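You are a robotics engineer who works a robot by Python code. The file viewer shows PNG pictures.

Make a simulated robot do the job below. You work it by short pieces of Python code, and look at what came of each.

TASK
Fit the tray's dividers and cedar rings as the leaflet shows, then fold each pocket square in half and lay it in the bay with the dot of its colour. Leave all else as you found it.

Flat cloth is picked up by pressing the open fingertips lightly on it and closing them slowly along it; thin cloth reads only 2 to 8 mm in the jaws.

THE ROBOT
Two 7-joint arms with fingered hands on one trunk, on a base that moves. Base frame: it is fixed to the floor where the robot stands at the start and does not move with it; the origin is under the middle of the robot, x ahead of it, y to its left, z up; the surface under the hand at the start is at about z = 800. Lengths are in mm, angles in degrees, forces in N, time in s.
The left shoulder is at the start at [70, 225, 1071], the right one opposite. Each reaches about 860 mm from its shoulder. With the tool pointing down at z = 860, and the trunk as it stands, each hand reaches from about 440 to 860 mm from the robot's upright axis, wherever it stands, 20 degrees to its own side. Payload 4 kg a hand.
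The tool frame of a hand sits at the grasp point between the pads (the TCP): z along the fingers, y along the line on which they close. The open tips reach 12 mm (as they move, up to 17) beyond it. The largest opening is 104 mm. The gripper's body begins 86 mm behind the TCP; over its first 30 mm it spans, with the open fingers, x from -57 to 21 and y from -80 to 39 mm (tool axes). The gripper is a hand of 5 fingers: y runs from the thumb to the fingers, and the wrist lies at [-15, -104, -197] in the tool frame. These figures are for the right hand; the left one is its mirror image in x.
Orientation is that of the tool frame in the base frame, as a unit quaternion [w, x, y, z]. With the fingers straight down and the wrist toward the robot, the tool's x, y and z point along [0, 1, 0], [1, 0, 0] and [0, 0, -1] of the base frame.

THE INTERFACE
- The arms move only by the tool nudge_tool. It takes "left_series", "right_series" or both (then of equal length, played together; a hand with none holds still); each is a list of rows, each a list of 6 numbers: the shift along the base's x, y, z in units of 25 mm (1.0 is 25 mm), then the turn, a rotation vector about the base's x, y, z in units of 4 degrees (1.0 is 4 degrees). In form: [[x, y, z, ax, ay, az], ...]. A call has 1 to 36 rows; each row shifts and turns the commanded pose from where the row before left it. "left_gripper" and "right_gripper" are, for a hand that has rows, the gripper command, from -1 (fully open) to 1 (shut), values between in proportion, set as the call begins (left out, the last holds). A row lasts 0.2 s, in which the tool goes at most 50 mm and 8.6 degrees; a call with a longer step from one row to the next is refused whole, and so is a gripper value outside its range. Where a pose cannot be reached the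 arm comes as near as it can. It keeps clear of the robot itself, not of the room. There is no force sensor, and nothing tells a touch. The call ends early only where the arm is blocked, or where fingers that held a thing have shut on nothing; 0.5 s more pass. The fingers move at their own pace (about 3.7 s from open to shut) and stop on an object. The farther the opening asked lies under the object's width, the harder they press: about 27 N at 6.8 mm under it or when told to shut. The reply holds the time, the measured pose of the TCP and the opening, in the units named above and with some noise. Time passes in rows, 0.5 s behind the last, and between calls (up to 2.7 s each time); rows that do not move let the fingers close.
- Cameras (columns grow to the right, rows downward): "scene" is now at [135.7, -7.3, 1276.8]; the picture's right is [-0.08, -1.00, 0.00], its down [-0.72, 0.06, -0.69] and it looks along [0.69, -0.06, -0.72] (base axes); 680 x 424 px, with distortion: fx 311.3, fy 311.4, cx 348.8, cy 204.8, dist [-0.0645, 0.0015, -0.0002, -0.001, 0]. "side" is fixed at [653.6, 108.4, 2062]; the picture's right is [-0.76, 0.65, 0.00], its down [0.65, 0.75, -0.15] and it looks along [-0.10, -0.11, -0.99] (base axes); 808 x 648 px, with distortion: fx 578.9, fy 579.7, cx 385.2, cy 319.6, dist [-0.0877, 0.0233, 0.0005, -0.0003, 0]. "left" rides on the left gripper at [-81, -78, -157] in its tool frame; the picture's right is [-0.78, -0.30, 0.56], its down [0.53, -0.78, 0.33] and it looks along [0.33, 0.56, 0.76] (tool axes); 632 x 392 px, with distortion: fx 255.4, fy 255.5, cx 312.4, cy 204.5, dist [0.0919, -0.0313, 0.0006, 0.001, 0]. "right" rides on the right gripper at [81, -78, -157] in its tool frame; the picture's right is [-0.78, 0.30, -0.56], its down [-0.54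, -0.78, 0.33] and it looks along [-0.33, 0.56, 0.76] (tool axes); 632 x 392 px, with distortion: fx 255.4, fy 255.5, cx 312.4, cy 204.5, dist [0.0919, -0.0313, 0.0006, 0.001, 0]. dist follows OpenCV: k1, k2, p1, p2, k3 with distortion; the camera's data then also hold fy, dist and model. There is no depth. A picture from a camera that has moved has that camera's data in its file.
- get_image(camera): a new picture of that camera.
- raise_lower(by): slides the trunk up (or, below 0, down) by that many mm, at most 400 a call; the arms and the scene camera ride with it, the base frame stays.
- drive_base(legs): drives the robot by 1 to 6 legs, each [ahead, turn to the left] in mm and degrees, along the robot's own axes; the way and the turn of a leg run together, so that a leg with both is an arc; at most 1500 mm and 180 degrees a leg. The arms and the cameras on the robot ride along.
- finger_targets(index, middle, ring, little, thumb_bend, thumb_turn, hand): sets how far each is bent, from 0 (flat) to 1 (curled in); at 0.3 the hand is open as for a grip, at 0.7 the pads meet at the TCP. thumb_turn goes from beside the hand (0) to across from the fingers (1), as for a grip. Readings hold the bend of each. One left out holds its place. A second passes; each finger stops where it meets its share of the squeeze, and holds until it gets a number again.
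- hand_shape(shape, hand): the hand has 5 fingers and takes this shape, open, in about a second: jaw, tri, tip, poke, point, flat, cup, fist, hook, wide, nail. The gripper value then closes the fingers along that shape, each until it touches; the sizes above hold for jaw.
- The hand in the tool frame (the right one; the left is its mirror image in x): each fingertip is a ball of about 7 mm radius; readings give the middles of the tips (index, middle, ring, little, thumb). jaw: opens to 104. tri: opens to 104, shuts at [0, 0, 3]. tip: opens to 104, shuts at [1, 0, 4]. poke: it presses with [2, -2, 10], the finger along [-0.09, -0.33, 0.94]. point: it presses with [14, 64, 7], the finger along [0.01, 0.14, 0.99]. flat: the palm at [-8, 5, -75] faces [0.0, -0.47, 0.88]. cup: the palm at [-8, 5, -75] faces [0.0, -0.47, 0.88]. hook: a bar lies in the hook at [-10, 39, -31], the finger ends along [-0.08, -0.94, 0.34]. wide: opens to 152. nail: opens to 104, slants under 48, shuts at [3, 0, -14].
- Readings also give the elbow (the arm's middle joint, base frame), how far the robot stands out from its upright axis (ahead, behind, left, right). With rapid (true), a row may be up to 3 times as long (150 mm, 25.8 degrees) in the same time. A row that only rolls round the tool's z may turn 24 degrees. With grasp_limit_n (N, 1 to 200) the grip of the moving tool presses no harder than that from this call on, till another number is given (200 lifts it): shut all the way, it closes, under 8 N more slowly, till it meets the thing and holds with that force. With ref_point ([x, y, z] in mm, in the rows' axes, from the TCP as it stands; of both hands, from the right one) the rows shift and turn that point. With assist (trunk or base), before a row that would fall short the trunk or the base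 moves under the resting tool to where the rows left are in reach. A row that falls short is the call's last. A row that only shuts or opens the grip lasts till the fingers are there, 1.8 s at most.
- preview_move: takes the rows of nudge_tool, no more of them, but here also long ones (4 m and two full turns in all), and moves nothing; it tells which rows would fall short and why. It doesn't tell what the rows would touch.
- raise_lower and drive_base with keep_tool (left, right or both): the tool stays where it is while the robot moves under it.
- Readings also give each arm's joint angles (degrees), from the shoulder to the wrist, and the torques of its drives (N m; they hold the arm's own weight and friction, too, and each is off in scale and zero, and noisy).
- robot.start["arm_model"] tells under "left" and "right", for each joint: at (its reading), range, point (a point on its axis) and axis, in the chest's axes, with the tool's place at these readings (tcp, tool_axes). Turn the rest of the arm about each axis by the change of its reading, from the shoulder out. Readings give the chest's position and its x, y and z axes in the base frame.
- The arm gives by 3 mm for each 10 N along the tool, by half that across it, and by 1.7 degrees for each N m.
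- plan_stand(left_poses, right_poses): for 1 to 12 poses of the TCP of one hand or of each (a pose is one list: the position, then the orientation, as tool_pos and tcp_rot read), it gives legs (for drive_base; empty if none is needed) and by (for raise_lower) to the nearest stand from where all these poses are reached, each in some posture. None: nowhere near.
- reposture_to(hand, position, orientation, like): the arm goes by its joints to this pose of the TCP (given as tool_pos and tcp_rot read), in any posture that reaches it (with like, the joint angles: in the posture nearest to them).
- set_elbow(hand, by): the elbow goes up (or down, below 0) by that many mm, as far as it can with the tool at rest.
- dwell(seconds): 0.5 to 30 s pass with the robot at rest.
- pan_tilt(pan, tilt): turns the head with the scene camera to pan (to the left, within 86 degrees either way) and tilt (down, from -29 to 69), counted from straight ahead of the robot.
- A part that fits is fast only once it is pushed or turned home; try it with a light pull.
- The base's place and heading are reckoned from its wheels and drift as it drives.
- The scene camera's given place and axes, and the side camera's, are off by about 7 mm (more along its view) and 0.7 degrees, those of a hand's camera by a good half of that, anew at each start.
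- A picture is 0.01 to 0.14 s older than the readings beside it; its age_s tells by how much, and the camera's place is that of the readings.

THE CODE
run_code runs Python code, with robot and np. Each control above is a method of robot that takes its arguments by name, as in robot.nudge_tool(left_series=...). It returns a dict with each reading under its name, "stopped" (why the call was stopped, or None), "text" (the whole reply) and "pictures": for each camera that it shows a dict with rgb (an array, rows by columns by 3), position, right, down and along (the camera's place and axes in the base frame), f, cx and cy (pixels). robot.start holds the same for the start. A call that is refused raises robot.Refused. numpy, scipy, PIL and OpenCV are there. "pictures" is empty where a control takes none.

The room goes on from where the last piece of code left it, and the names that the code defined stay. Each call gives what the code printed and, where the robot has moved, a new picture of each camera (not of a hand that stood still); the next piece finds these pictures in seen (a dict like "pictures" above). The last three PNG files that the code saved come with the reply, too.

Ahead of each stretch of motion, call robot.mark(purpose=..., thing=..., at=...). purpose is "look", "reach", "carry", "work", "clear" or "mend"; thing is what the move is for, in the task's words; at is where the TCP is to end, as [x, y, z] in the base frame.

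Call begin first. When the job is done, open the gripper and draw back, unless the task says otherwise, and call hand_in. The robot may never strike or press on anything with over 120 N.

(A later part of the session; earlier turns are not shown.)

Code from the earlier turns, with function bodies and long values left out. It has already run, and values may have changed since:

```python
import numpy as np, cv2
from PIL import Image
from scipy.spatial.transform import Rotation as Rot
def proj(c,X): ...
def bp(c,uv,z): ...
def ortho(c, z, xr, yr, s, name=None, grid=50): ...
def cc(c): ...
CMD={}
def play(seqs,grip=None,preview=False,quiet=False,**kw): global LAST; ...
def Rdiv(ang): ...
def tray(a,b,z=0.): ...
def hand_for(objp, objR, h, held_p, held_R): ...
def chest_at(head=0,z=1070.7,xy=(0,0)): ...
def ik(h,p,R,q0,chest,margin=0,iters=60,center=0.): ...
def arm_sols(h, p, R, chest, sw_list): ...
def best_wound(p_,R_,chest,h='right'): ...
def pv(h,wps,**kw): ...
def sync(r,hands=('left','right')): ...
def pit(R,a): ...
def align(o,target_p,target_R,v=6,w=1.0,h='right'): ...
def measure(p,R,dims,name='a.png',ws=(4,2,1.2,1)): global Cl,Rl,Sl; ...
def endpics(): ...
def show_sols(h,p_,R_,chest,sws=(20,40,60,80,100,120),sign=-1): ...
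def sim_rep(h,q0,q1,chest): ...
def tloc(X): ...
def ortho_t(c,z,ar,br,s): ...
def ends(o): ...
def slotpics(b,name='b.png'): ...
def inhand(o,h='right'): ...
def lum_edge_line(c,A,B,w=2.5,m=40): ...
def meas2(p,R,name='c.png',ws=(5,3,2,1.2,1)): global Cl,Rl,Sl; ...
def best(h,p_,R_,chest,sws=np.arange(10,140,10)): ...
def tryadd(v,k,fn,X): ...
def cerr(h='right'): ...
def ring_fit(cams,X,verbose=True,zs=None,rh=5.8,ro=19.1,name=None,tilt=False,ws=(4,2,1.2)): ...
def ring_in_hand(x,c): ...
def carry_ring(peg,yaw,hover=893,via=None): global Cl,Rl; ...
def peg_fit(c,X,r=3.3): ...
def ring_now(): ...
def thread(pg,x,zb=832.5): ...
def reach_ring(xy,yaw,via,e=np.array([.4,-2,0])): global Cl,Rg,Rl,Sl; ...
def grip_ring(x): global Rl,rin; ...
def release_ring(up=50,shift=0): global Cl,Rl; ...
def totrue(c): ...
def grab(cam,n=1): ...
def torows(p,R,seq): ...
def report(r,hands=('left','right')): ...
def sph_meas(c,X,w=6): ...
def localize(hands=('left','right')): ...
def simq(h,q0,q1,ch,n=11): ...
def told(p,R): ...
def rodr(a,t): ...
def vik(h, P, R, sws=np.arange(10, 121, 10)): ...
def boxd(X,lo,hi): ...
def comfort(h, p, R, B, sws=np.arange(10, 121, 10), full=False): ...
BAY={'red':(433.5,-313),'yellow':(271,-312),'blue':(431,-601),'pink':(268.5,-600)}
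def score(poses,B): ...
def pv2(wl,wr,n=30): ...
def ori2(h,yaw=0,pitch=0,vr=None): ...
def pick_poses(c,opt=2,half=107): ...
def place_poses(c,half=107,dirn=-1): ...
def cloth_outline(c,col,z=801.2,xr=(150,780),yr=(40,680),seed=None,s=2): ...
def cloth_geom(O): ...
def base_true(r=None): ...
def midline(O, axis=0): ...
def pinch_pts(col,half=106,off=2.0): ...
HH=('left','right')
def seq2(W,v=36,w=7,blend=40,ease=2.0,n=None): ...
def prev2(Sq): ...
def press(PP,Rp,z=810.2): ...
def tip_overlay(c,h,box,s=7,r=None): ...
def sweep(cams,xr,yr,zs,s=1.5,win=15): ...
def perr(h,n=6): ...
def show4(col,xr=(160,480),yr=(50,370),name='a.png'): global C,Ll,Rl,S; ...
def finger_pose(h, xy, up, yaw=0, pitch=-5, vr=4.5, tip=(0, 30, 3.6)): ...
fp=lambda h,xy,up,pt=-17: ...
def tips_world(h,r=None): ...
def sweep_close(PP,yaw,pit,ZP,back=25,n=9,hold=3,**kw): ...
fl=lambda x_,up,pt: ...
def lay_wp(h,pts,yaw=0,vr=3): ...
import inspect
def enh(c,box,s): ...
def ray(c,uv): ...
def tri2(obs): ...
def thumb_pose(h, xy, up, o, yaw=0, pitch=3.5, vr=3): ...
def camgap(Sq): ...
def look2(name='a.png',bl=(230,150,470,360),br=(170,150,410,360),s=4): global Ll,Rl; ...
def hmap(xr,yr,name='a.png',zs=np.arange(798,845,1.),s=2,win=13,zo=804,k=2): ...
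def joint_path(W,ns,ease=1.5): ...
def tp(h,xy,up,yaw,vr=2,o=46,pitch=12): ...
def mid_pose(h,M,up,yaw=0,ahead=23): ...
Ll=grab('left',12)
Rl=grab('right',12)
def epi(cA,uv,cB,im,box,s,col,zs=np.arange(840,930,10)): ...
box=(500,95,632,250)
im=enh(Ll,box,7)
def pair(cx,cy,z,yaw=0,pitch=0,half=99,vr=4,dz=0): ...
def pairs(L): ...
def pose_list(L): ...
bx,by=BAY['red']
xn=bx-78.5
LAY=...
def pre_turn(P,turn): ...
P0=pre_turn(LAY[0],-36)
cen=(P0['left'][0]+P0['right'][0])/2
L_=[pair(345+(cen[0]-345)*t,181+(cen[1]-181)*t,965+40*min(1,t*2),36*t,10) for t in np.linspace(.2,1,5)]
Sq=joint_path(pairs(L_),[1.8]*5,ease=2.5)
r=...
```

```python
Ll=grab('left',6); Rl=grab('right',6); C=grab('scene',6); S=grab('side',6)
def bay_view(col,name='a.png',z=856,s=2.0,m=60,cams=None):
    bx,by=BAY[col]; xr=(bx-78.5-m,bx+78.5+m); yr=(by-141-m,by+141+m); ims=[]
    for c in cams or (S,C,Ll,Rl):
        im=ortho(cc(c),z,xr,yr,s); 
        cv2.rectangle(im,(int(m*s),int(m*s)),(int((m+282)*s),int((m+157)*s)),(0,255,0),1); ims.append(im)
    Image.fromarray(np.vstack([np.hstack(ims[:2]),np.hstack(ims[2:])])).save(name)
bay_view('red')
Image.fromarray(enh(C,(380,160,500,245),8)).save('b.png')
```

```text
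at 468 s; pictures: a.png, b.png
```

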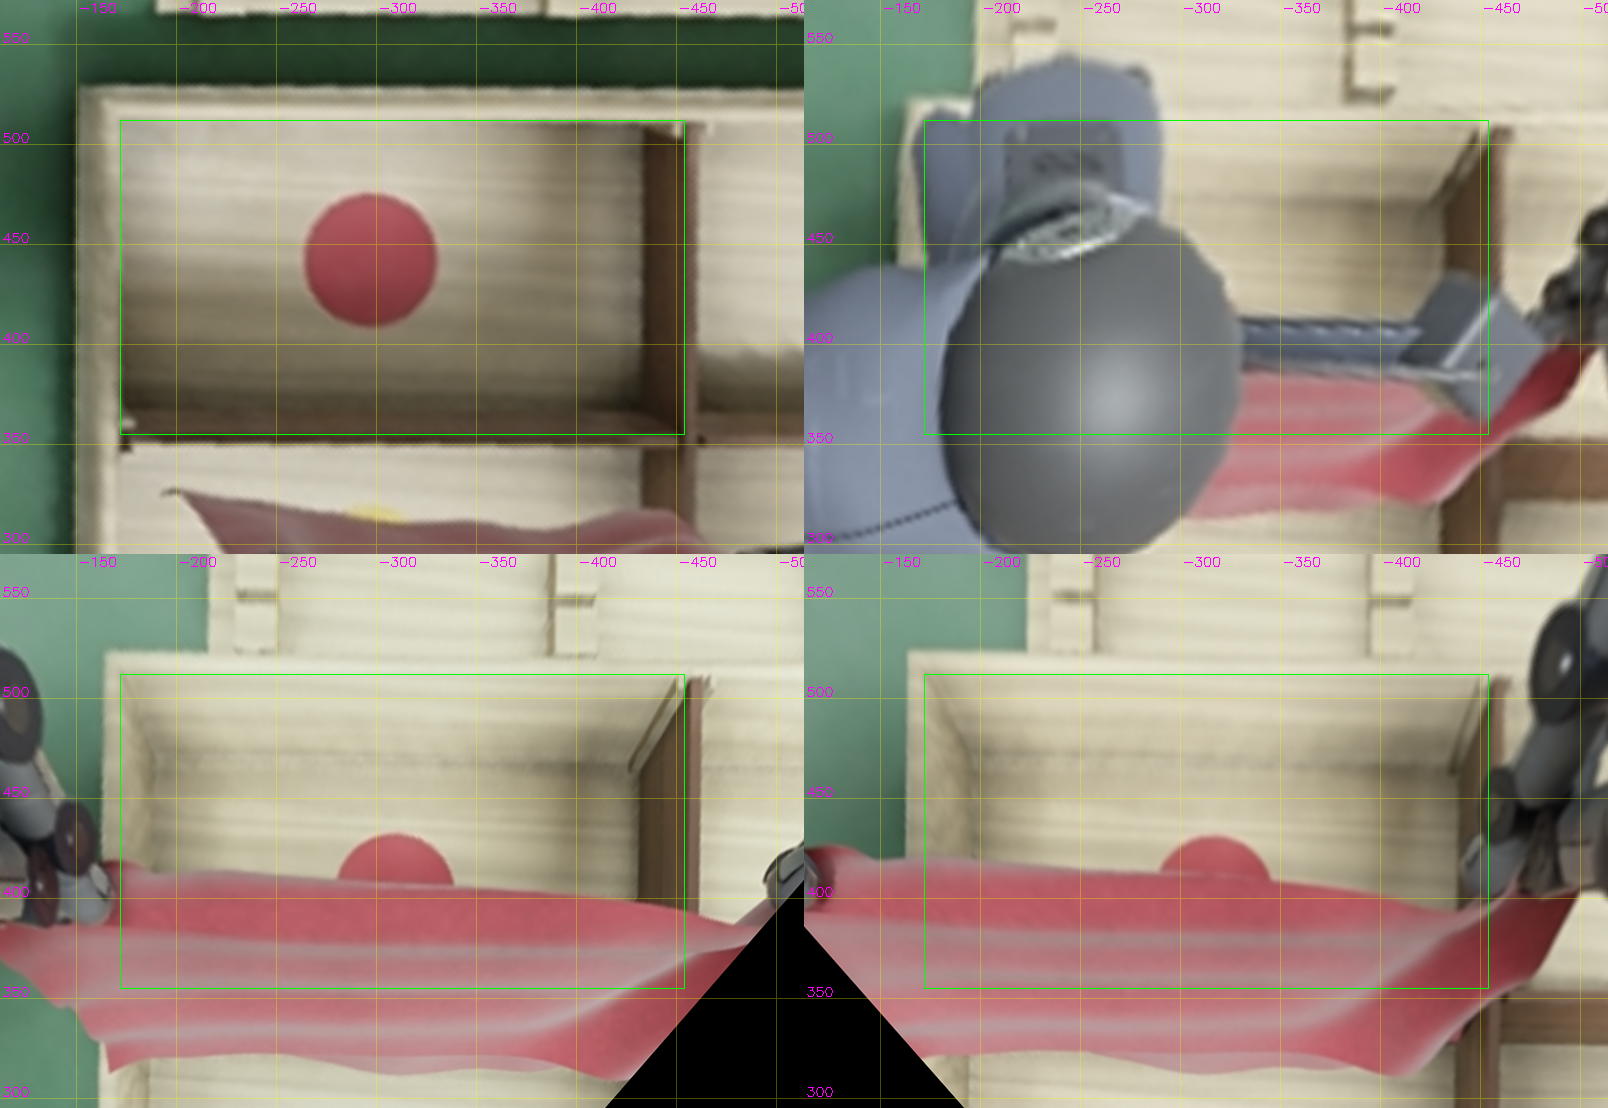

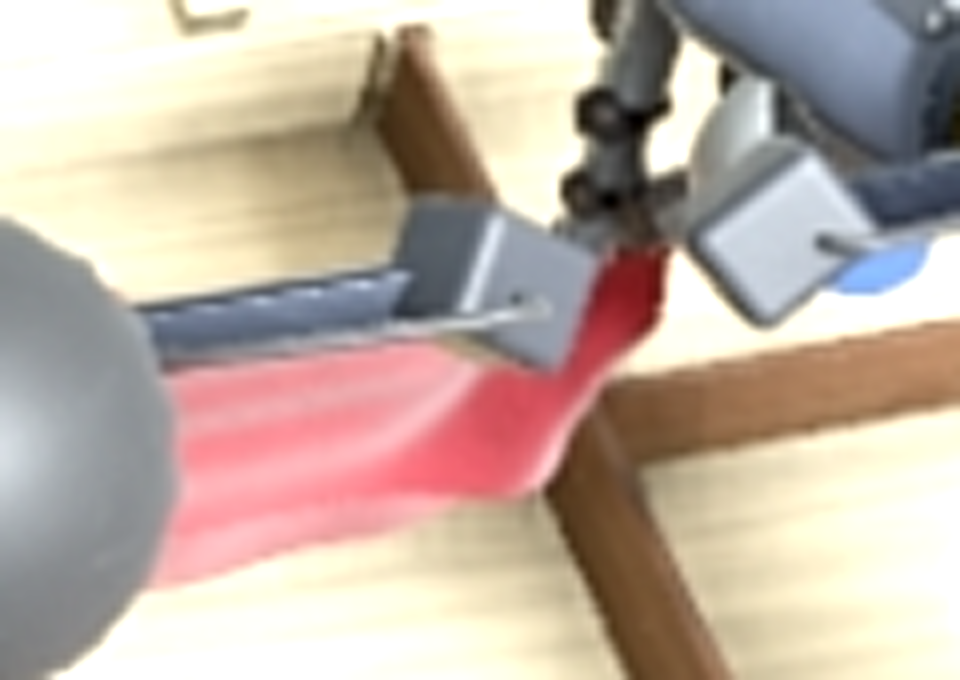

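```python
HF=97.5; by=-313.5
L_=[pair(316,by+2,948,0,6,HF),pair(360,by,915,0,3,HF),pair(410,by,860,0,0,HF),pair(466,by,851,0,0,HF)]
Sq=joint_path(pairs(L_),[3,3,4,5],ease=2); print(camgap(Sq)); pr=prev2(Sq)
r=play(Sq)
Ll=grab('left',6); Rl=grab('right',6); C=grab('scene',6); S=grab('side',6)
bay_view('red',z=810)
```

```text
[21, 21, 21, 20, 20, 20, 20, 20, 20, 20, 20, 20, 20, 20, 20, 20, 20]
left pos [ 465.7 -215.3  850.2] err [-0.3  0.7 -0.8] roterr [0.  0.1 0. ] open 0.0 q [42.3, 8.0, -57.6, 68.8, 6.0, -70.6, 70.0]
right pos [ 466.1 -410.4  851.2] err [0.1 0.6 0.2] roterr [ 0.1  0.1 -0.1] open 0.0 q [43.1, 16.9, -40.3, 57.8, 37.0, -50.1, 7.0]
t 471.8 stopped None chest [-151.7, -82.1, 1301.1] base [-152.7, -84.0, -15.7]
at 472 s; pictures: scene, right, left, side, a.png
```

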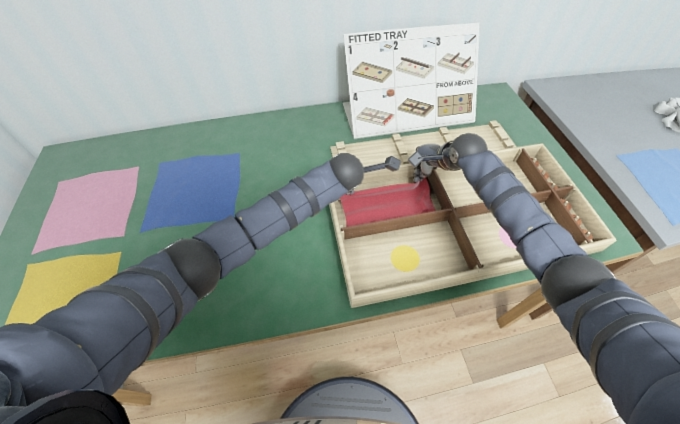

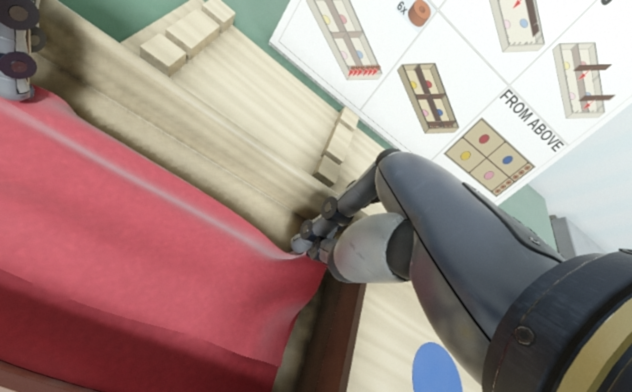

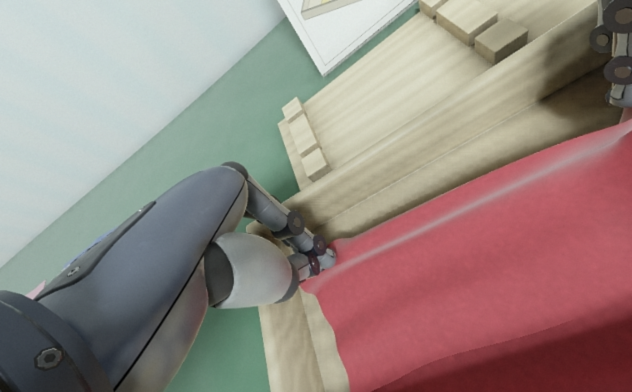

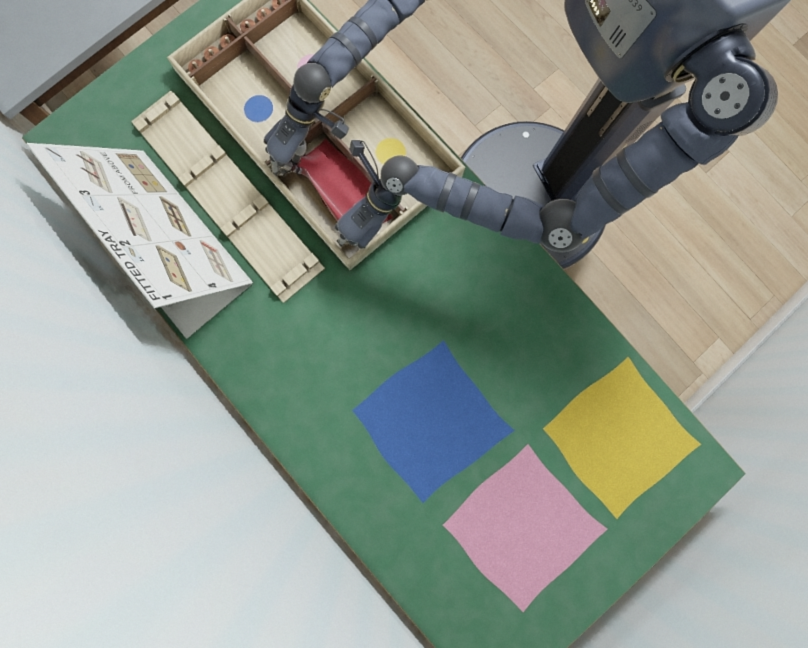

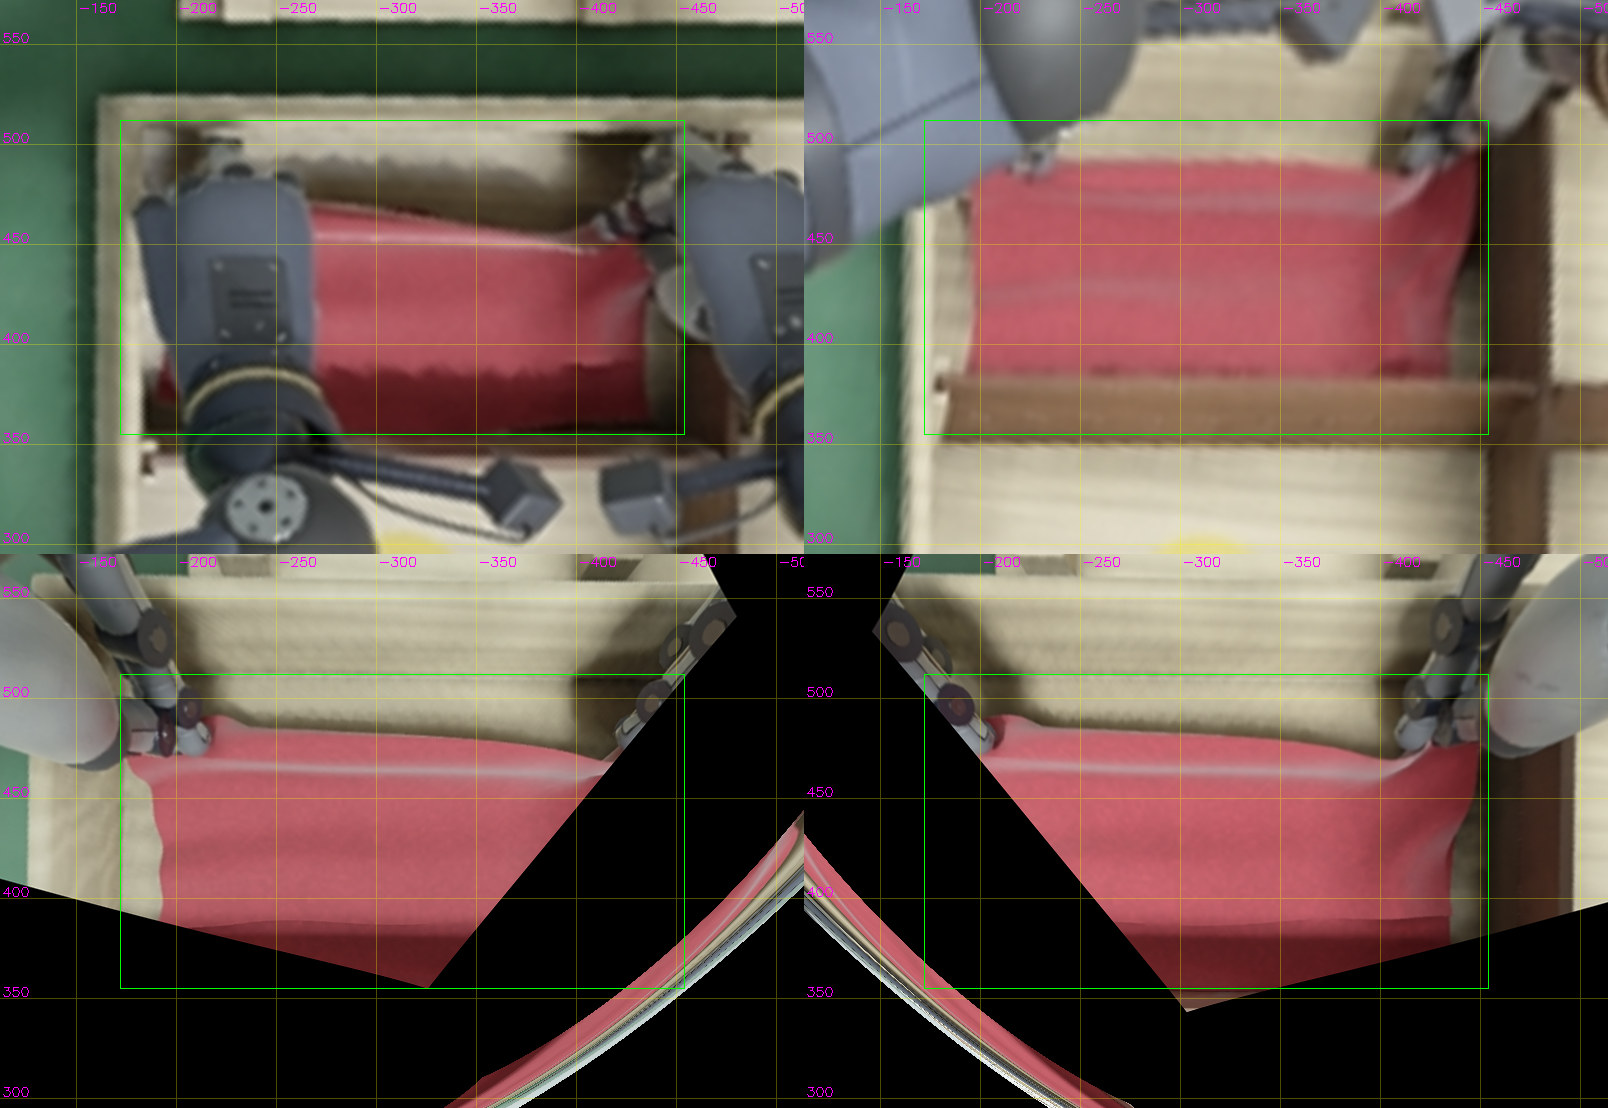

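```python
def gam(c,box,s,g=.6):
    x0,y0,x1,y1=box; a=c['rgb'][y0:y1,x0:x1].astype(np.float32); a=cv2.resize(a,None,fx=s,fy=s,interpolation=cv2.INTER_CUBIC); return (255*np.clip(a/230,0,1)**g).astype(np.uint8)
Rl=grab('right',16); Ll=grab('left',16); S=grab('side',16)
Image.fromarray(np.vstack([gam(Rl,(0,200,360,392),4),gam(Ll,(272,200,632,392),4)])).save('a.png')
Image.fromarray(gam(S,(285,120,420,250),8)).save('b.png')
```

```text
at 472 s; pictures: a.png, b.png
```

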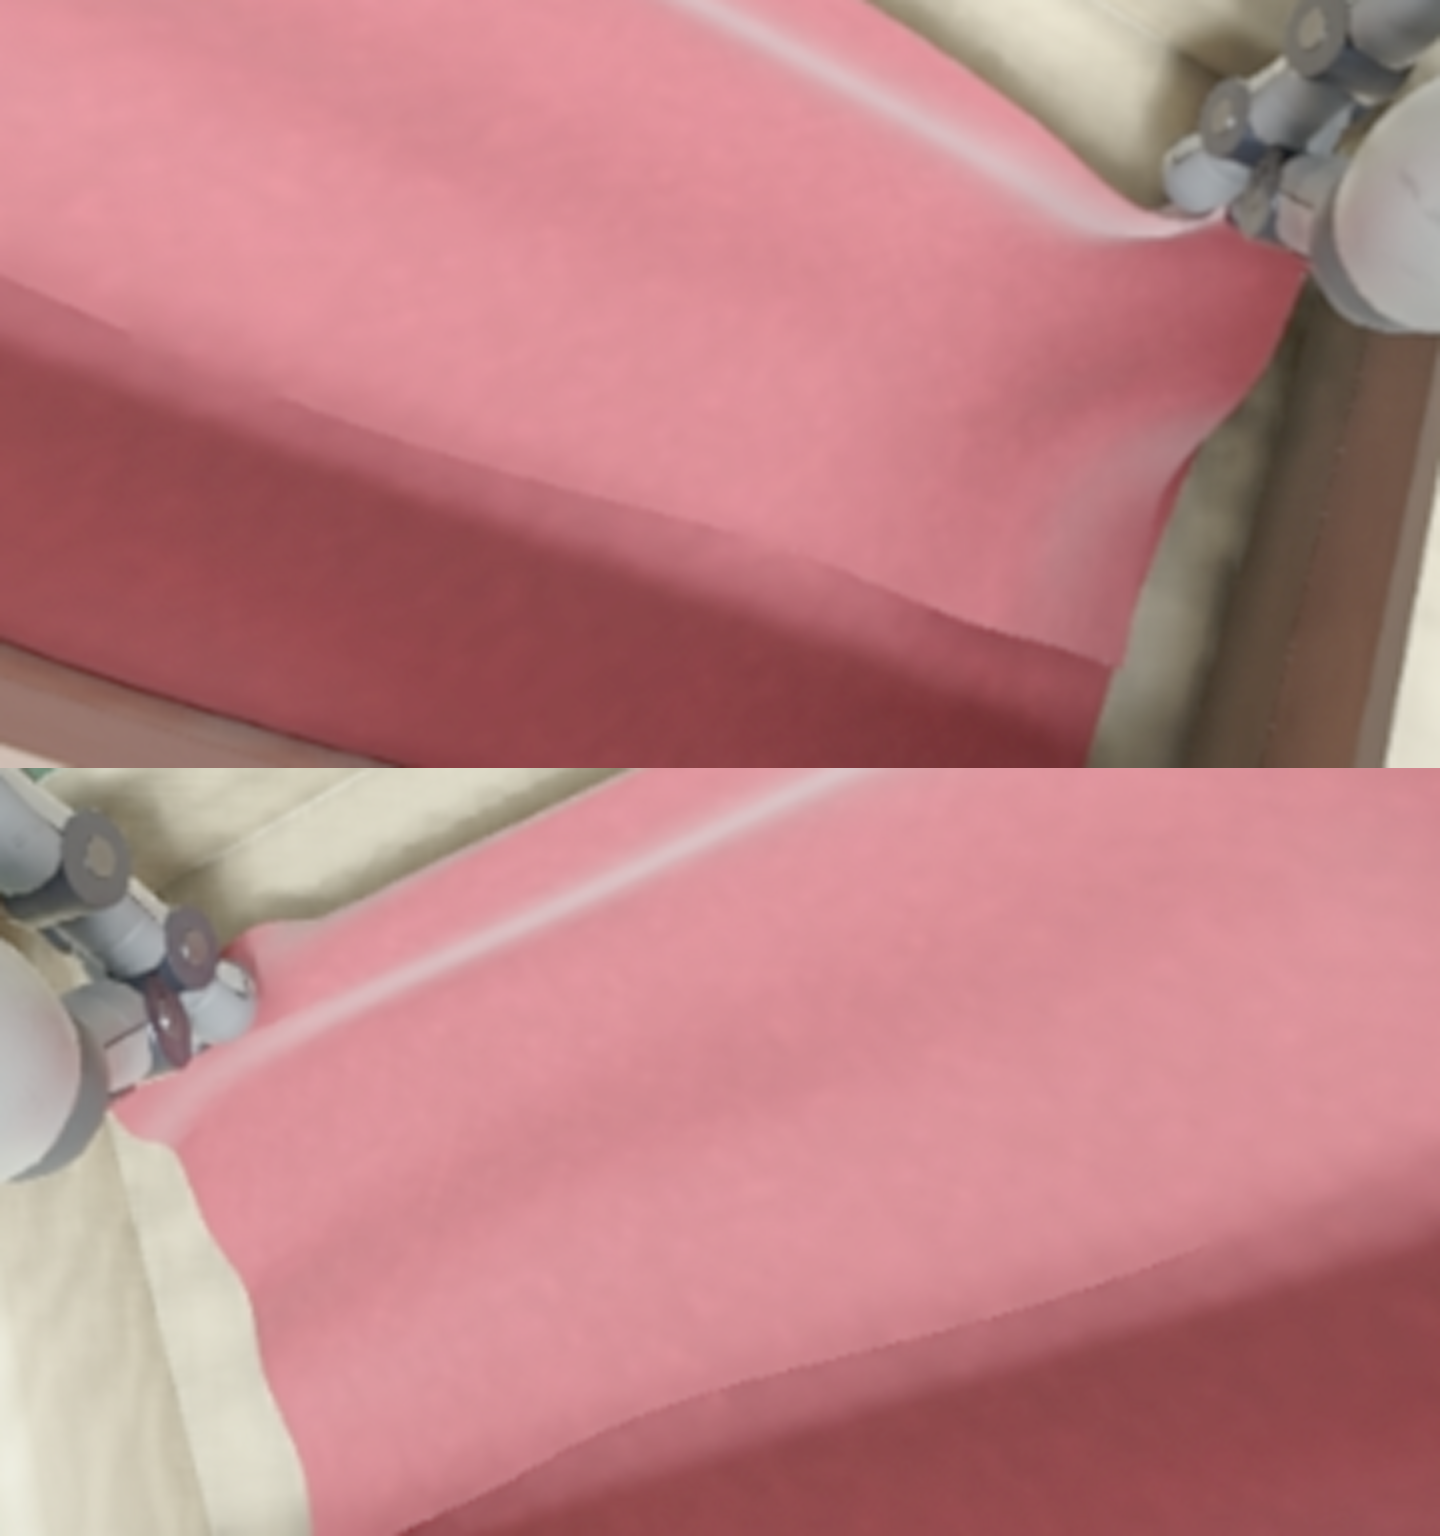

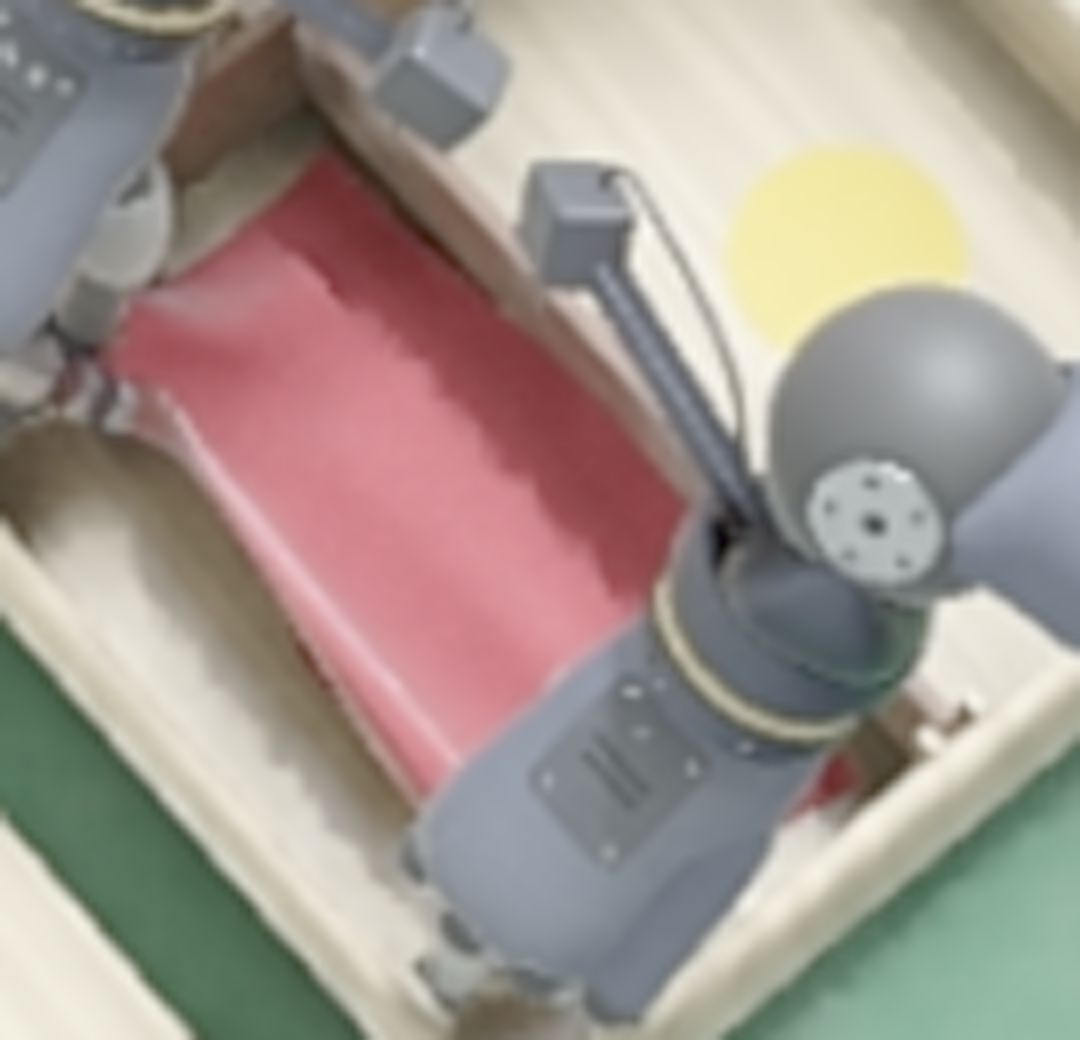

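```python
L_=[pair(440,by,869,0,0,HF),pair(407,by,900,0,0,HF),pair(381,by,913,0,0,HF)]
Sq=joint_path(pairs(L_),[2,3,3],ease=2); pr=prev2(Sq)
robot.mark(purpose='work',thing='red pocket square',at=[444,-313,851])
r=play(Sq)
Rl=grab('right',12); Ll=grab('left',12); S=grab('side',12); C=grab('scene',8)
Image.fromarray(np.vstack([gam(Rl,(0,130,360,392),3.5),gam(Ll,(272,130,632,392),3.5)])).save('a.png')
Image.fromarray(gam(S,(295,100,430,240),8)).save('b.png')
```

```text
left pos [ 381.2 -215.3  912.7] err [ 0.2  0.7 -0.3] roterr [0.  0.1 0. ] open 0.0 q [38.2, 11.5, -58.8, 93.7, 3.9, -90.2, 74.0]
right pos [ 381.2 -411.2  912.9] err [ 0.2 -0.2 -0.1] roterr [ 0.1 -0.  -0.1] open 0.0 q [32.8, 30.3, -36.7, 90.4, 35.3, -64.2, 18.3]
t 474.8 stopped None chest [-151.7, -82.2, 1301.3] base [-152.7, -84.0, -15.7]
at 475 s; pictures: scene, right, left, side, a.png, b.png
```

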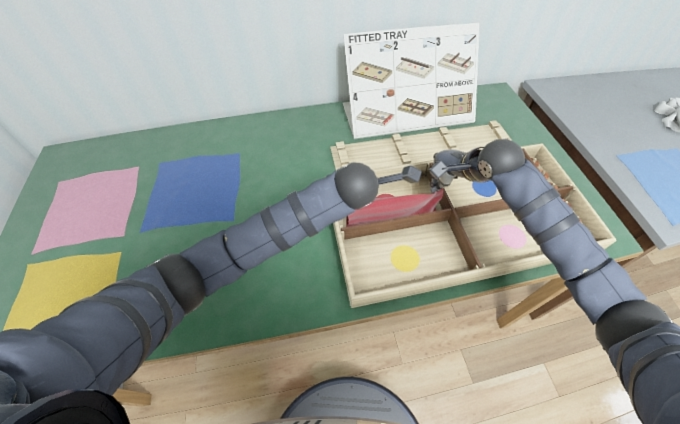

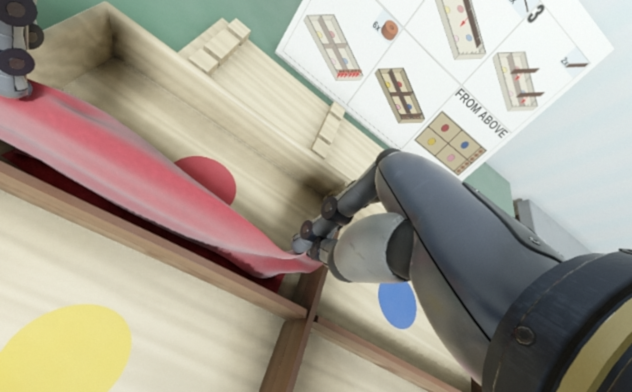

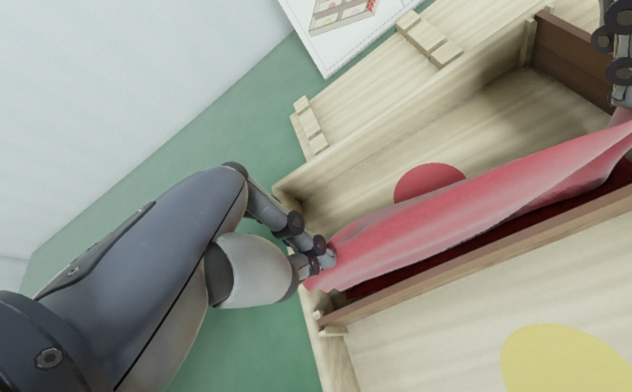

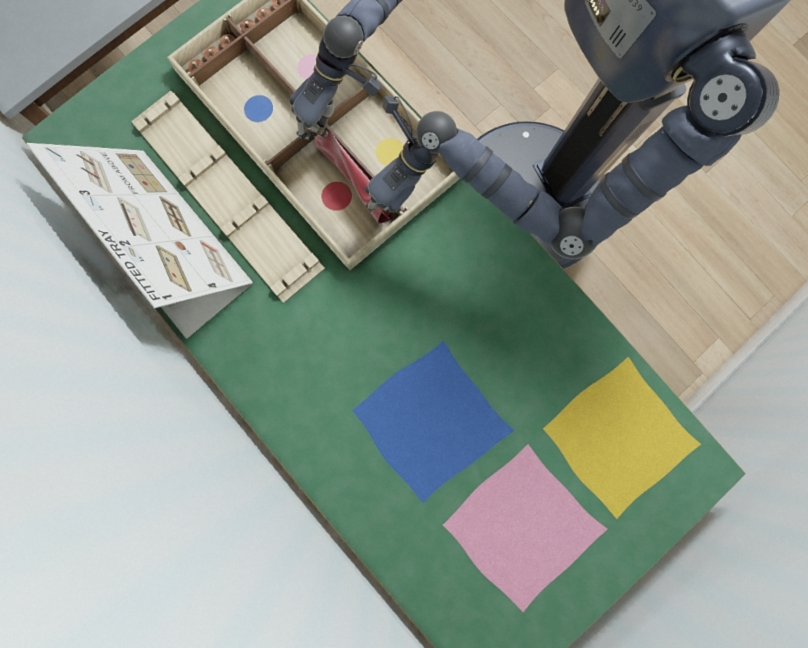

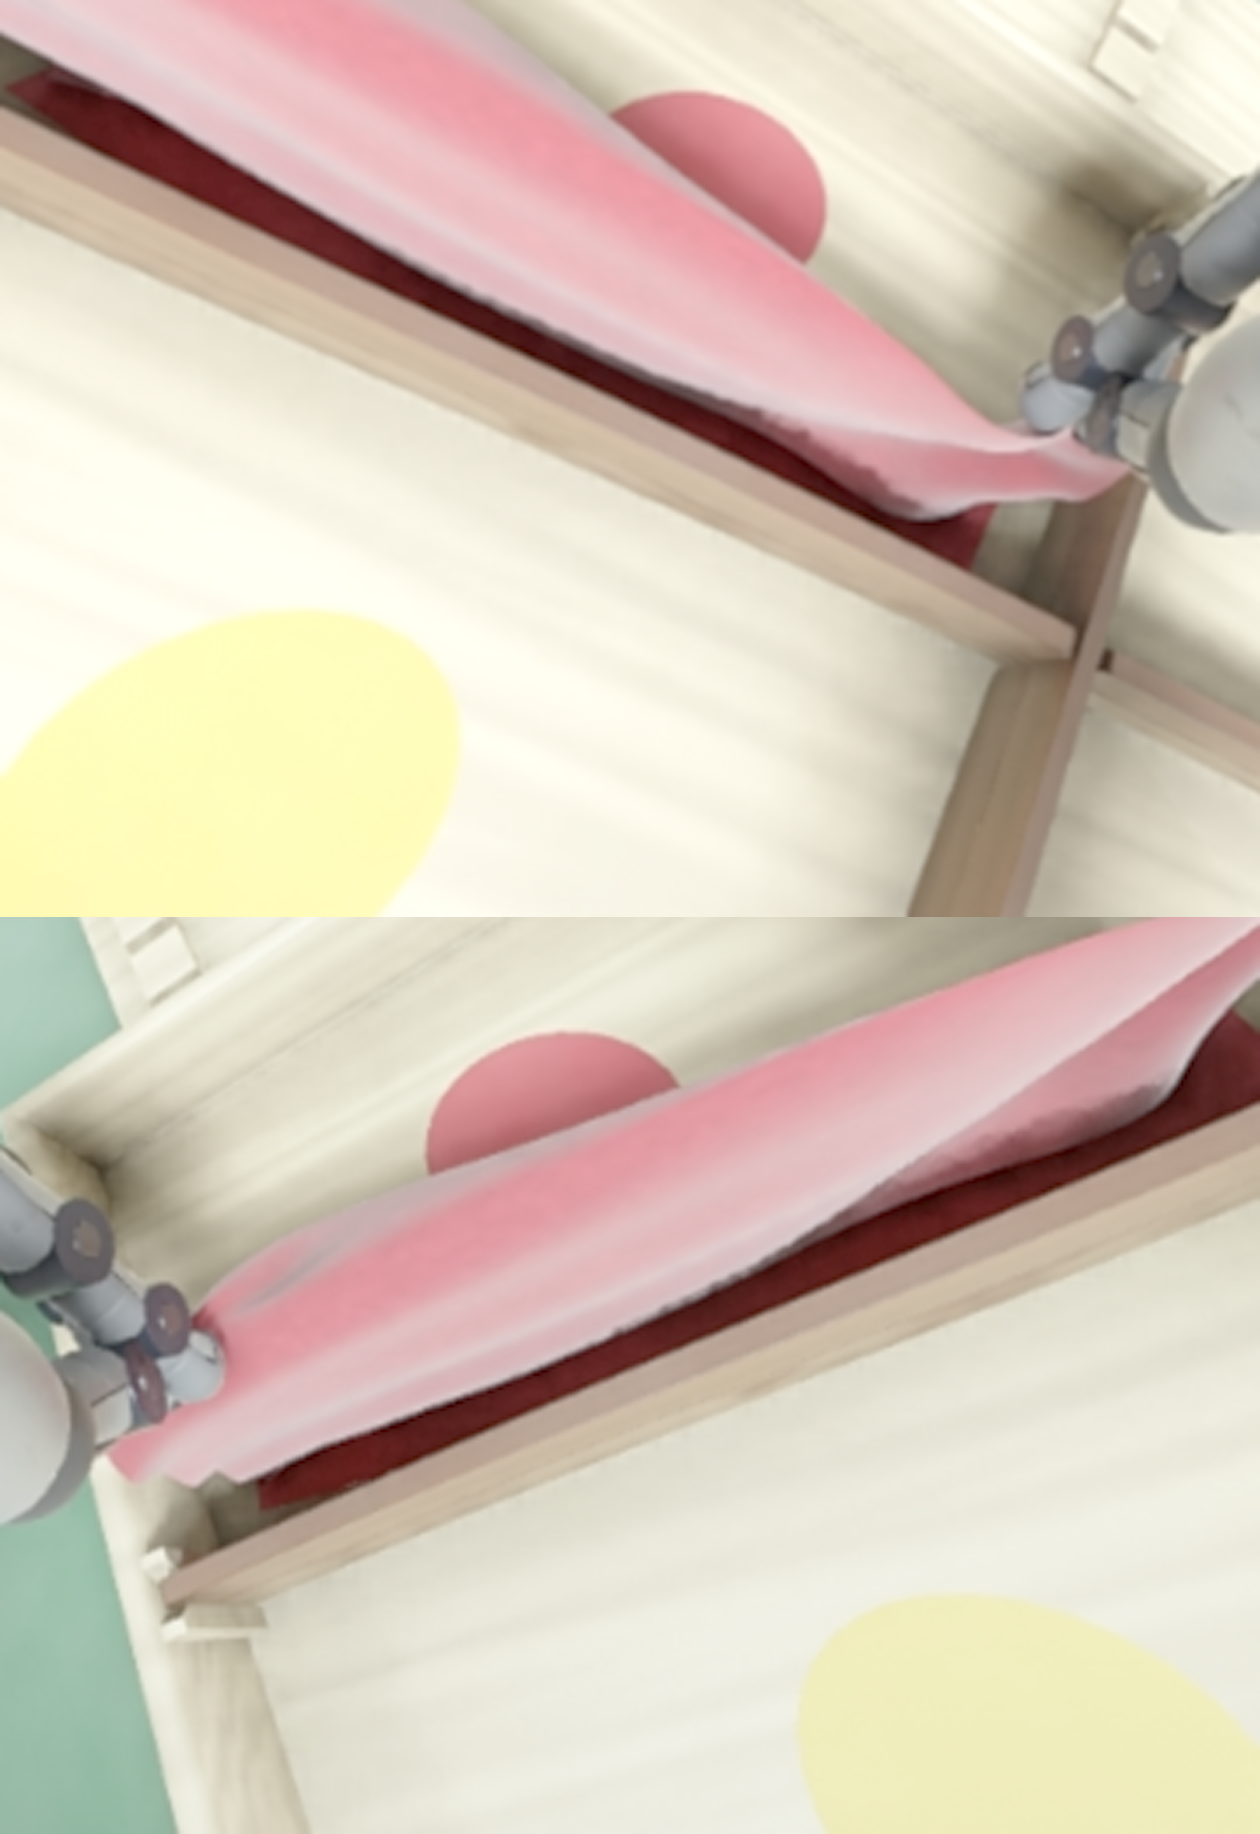

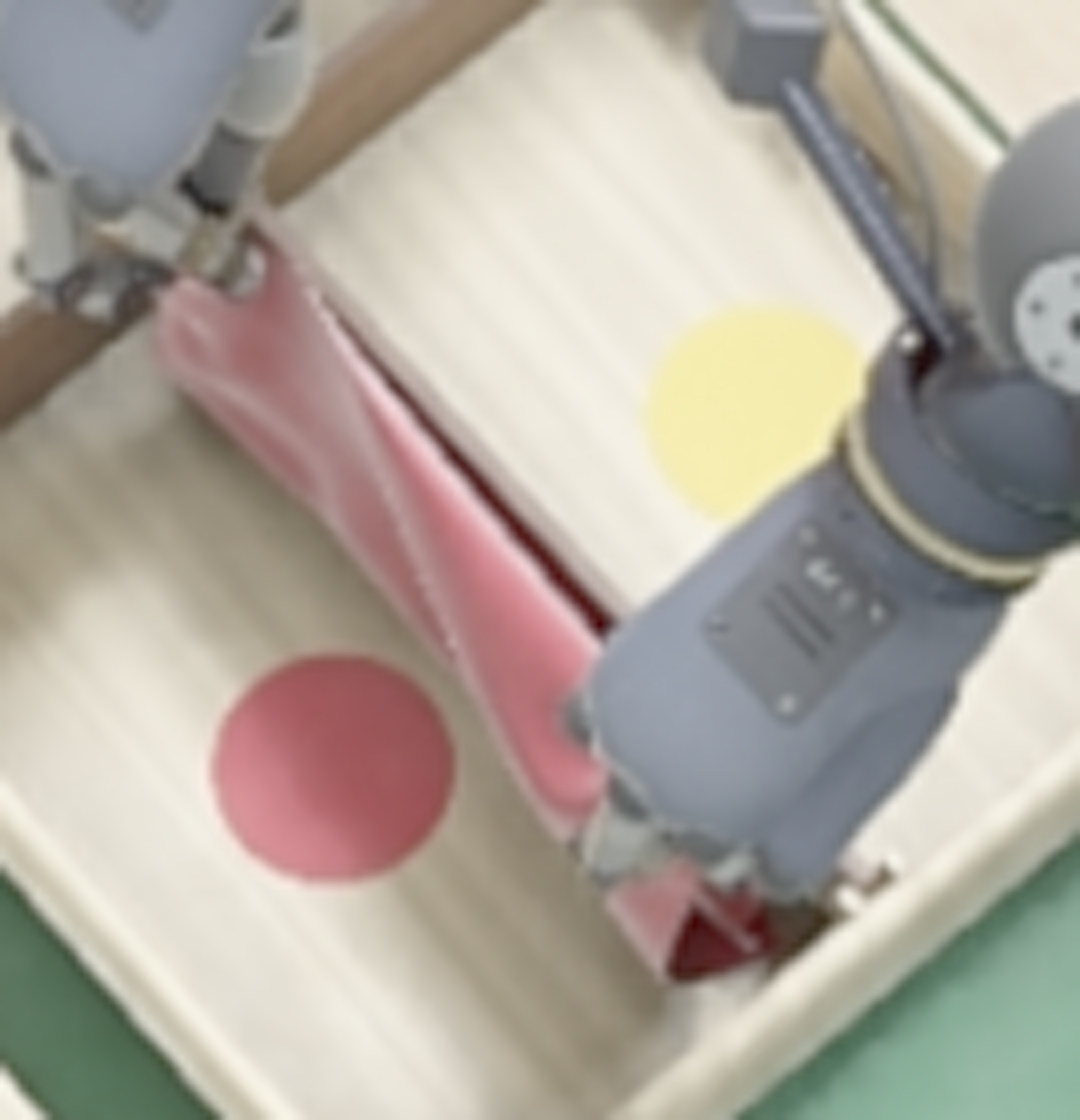

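```python
print('top left',tri2([(Rl,(13.3,151.9)),(Ll,(348.2,290))]))
print('bottom left',tri2([(Rl,(1.9,154.7)),(Ll,(345.9,298.5))]))
print('bulge right',tri2([(Rl,(915/3.5-.4,130+519/3.5-.4)),(Ll,(272+1165/3.5-.4,130+(1098-917)/3.5-.4))]))
for z in (809,820,830,840): print(z,bp(cc(S),(295+755/8-.5,100+950/8-.5),z).round(0),bp(cc(S),(295+668/8-.5,100+980/8-.5),z).round(0), bp(cc(Rl),(600/3.5,130+352/3.5),z).round(0))
```

```text
top left (array([ 377.1, -196.8,  816.7]), [0.8, 0.8])
bottom left (array([ 374.5, -186.3,  803.4]), [0.2, 0.2])
bulge right (array([ 370.8, -411.5,  817.2]), [0.2, 0.2])
809 [ 379. -193.  809.] [ 403. -203.  809.] [ 376. -316.  809.]
820 [ 381. -191.  820.] [ 406. -200.  820.] [ 373. -318.  820.]
830 [ 384. -188.  830.] [ 408. -198.  830.] [ 370. -319.  830.]
840 [ 386. -186.  840.] [ 410. -195.  840.] [ 367. -319.  840.]
at 475 s; pictures: none, as the robot has not moved
```

```python
L_=[pair(372,by,908,0,0,HF),pair(398,by,898,0,0,HF),pair(426,by,874,0,0,HF),pair(454,by,850,0,0,HF)]
Sq=joint_path(pairs(L_),[2,3,3,3],ease=1.5); pr=prev2(Sq)
r=play(Sq)
Rl=grab('right',12); Ll=grab('left',12); S=grab('side',12); C=grab('scene',8)
Image.fromarray(np.vstack([gam(Rl,(0,200,360,392),4),gam(Ll,(272,200,632,392),4)])).save('a.png')
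bay_view('red','b.png',z=810)
```

```text
left pos [ 453.8 -216.4  850. ] err [-0.2 -0.4  0. ] roterr [0.  0.1 0. ] open 0.0 q [41.4, 8.5, -58.4, 71.3, 5.3, -72.1, 71.3]
right pos [ 454.  -411.7  850.5] err [-0.  -0.7  0.5] roterr [-0.   0.1  0. ] open 0.0 q [40.9, 18.4, -39.5, 61.7, 36.1, -51.2, 8.1]
t 478.1 stopped None chest [-151.9, -82.2, 1301.6] base [-152.7, -84.0, -15.7]
at 478 s; pictures: scene, right, left, side, a.png, b.png
```

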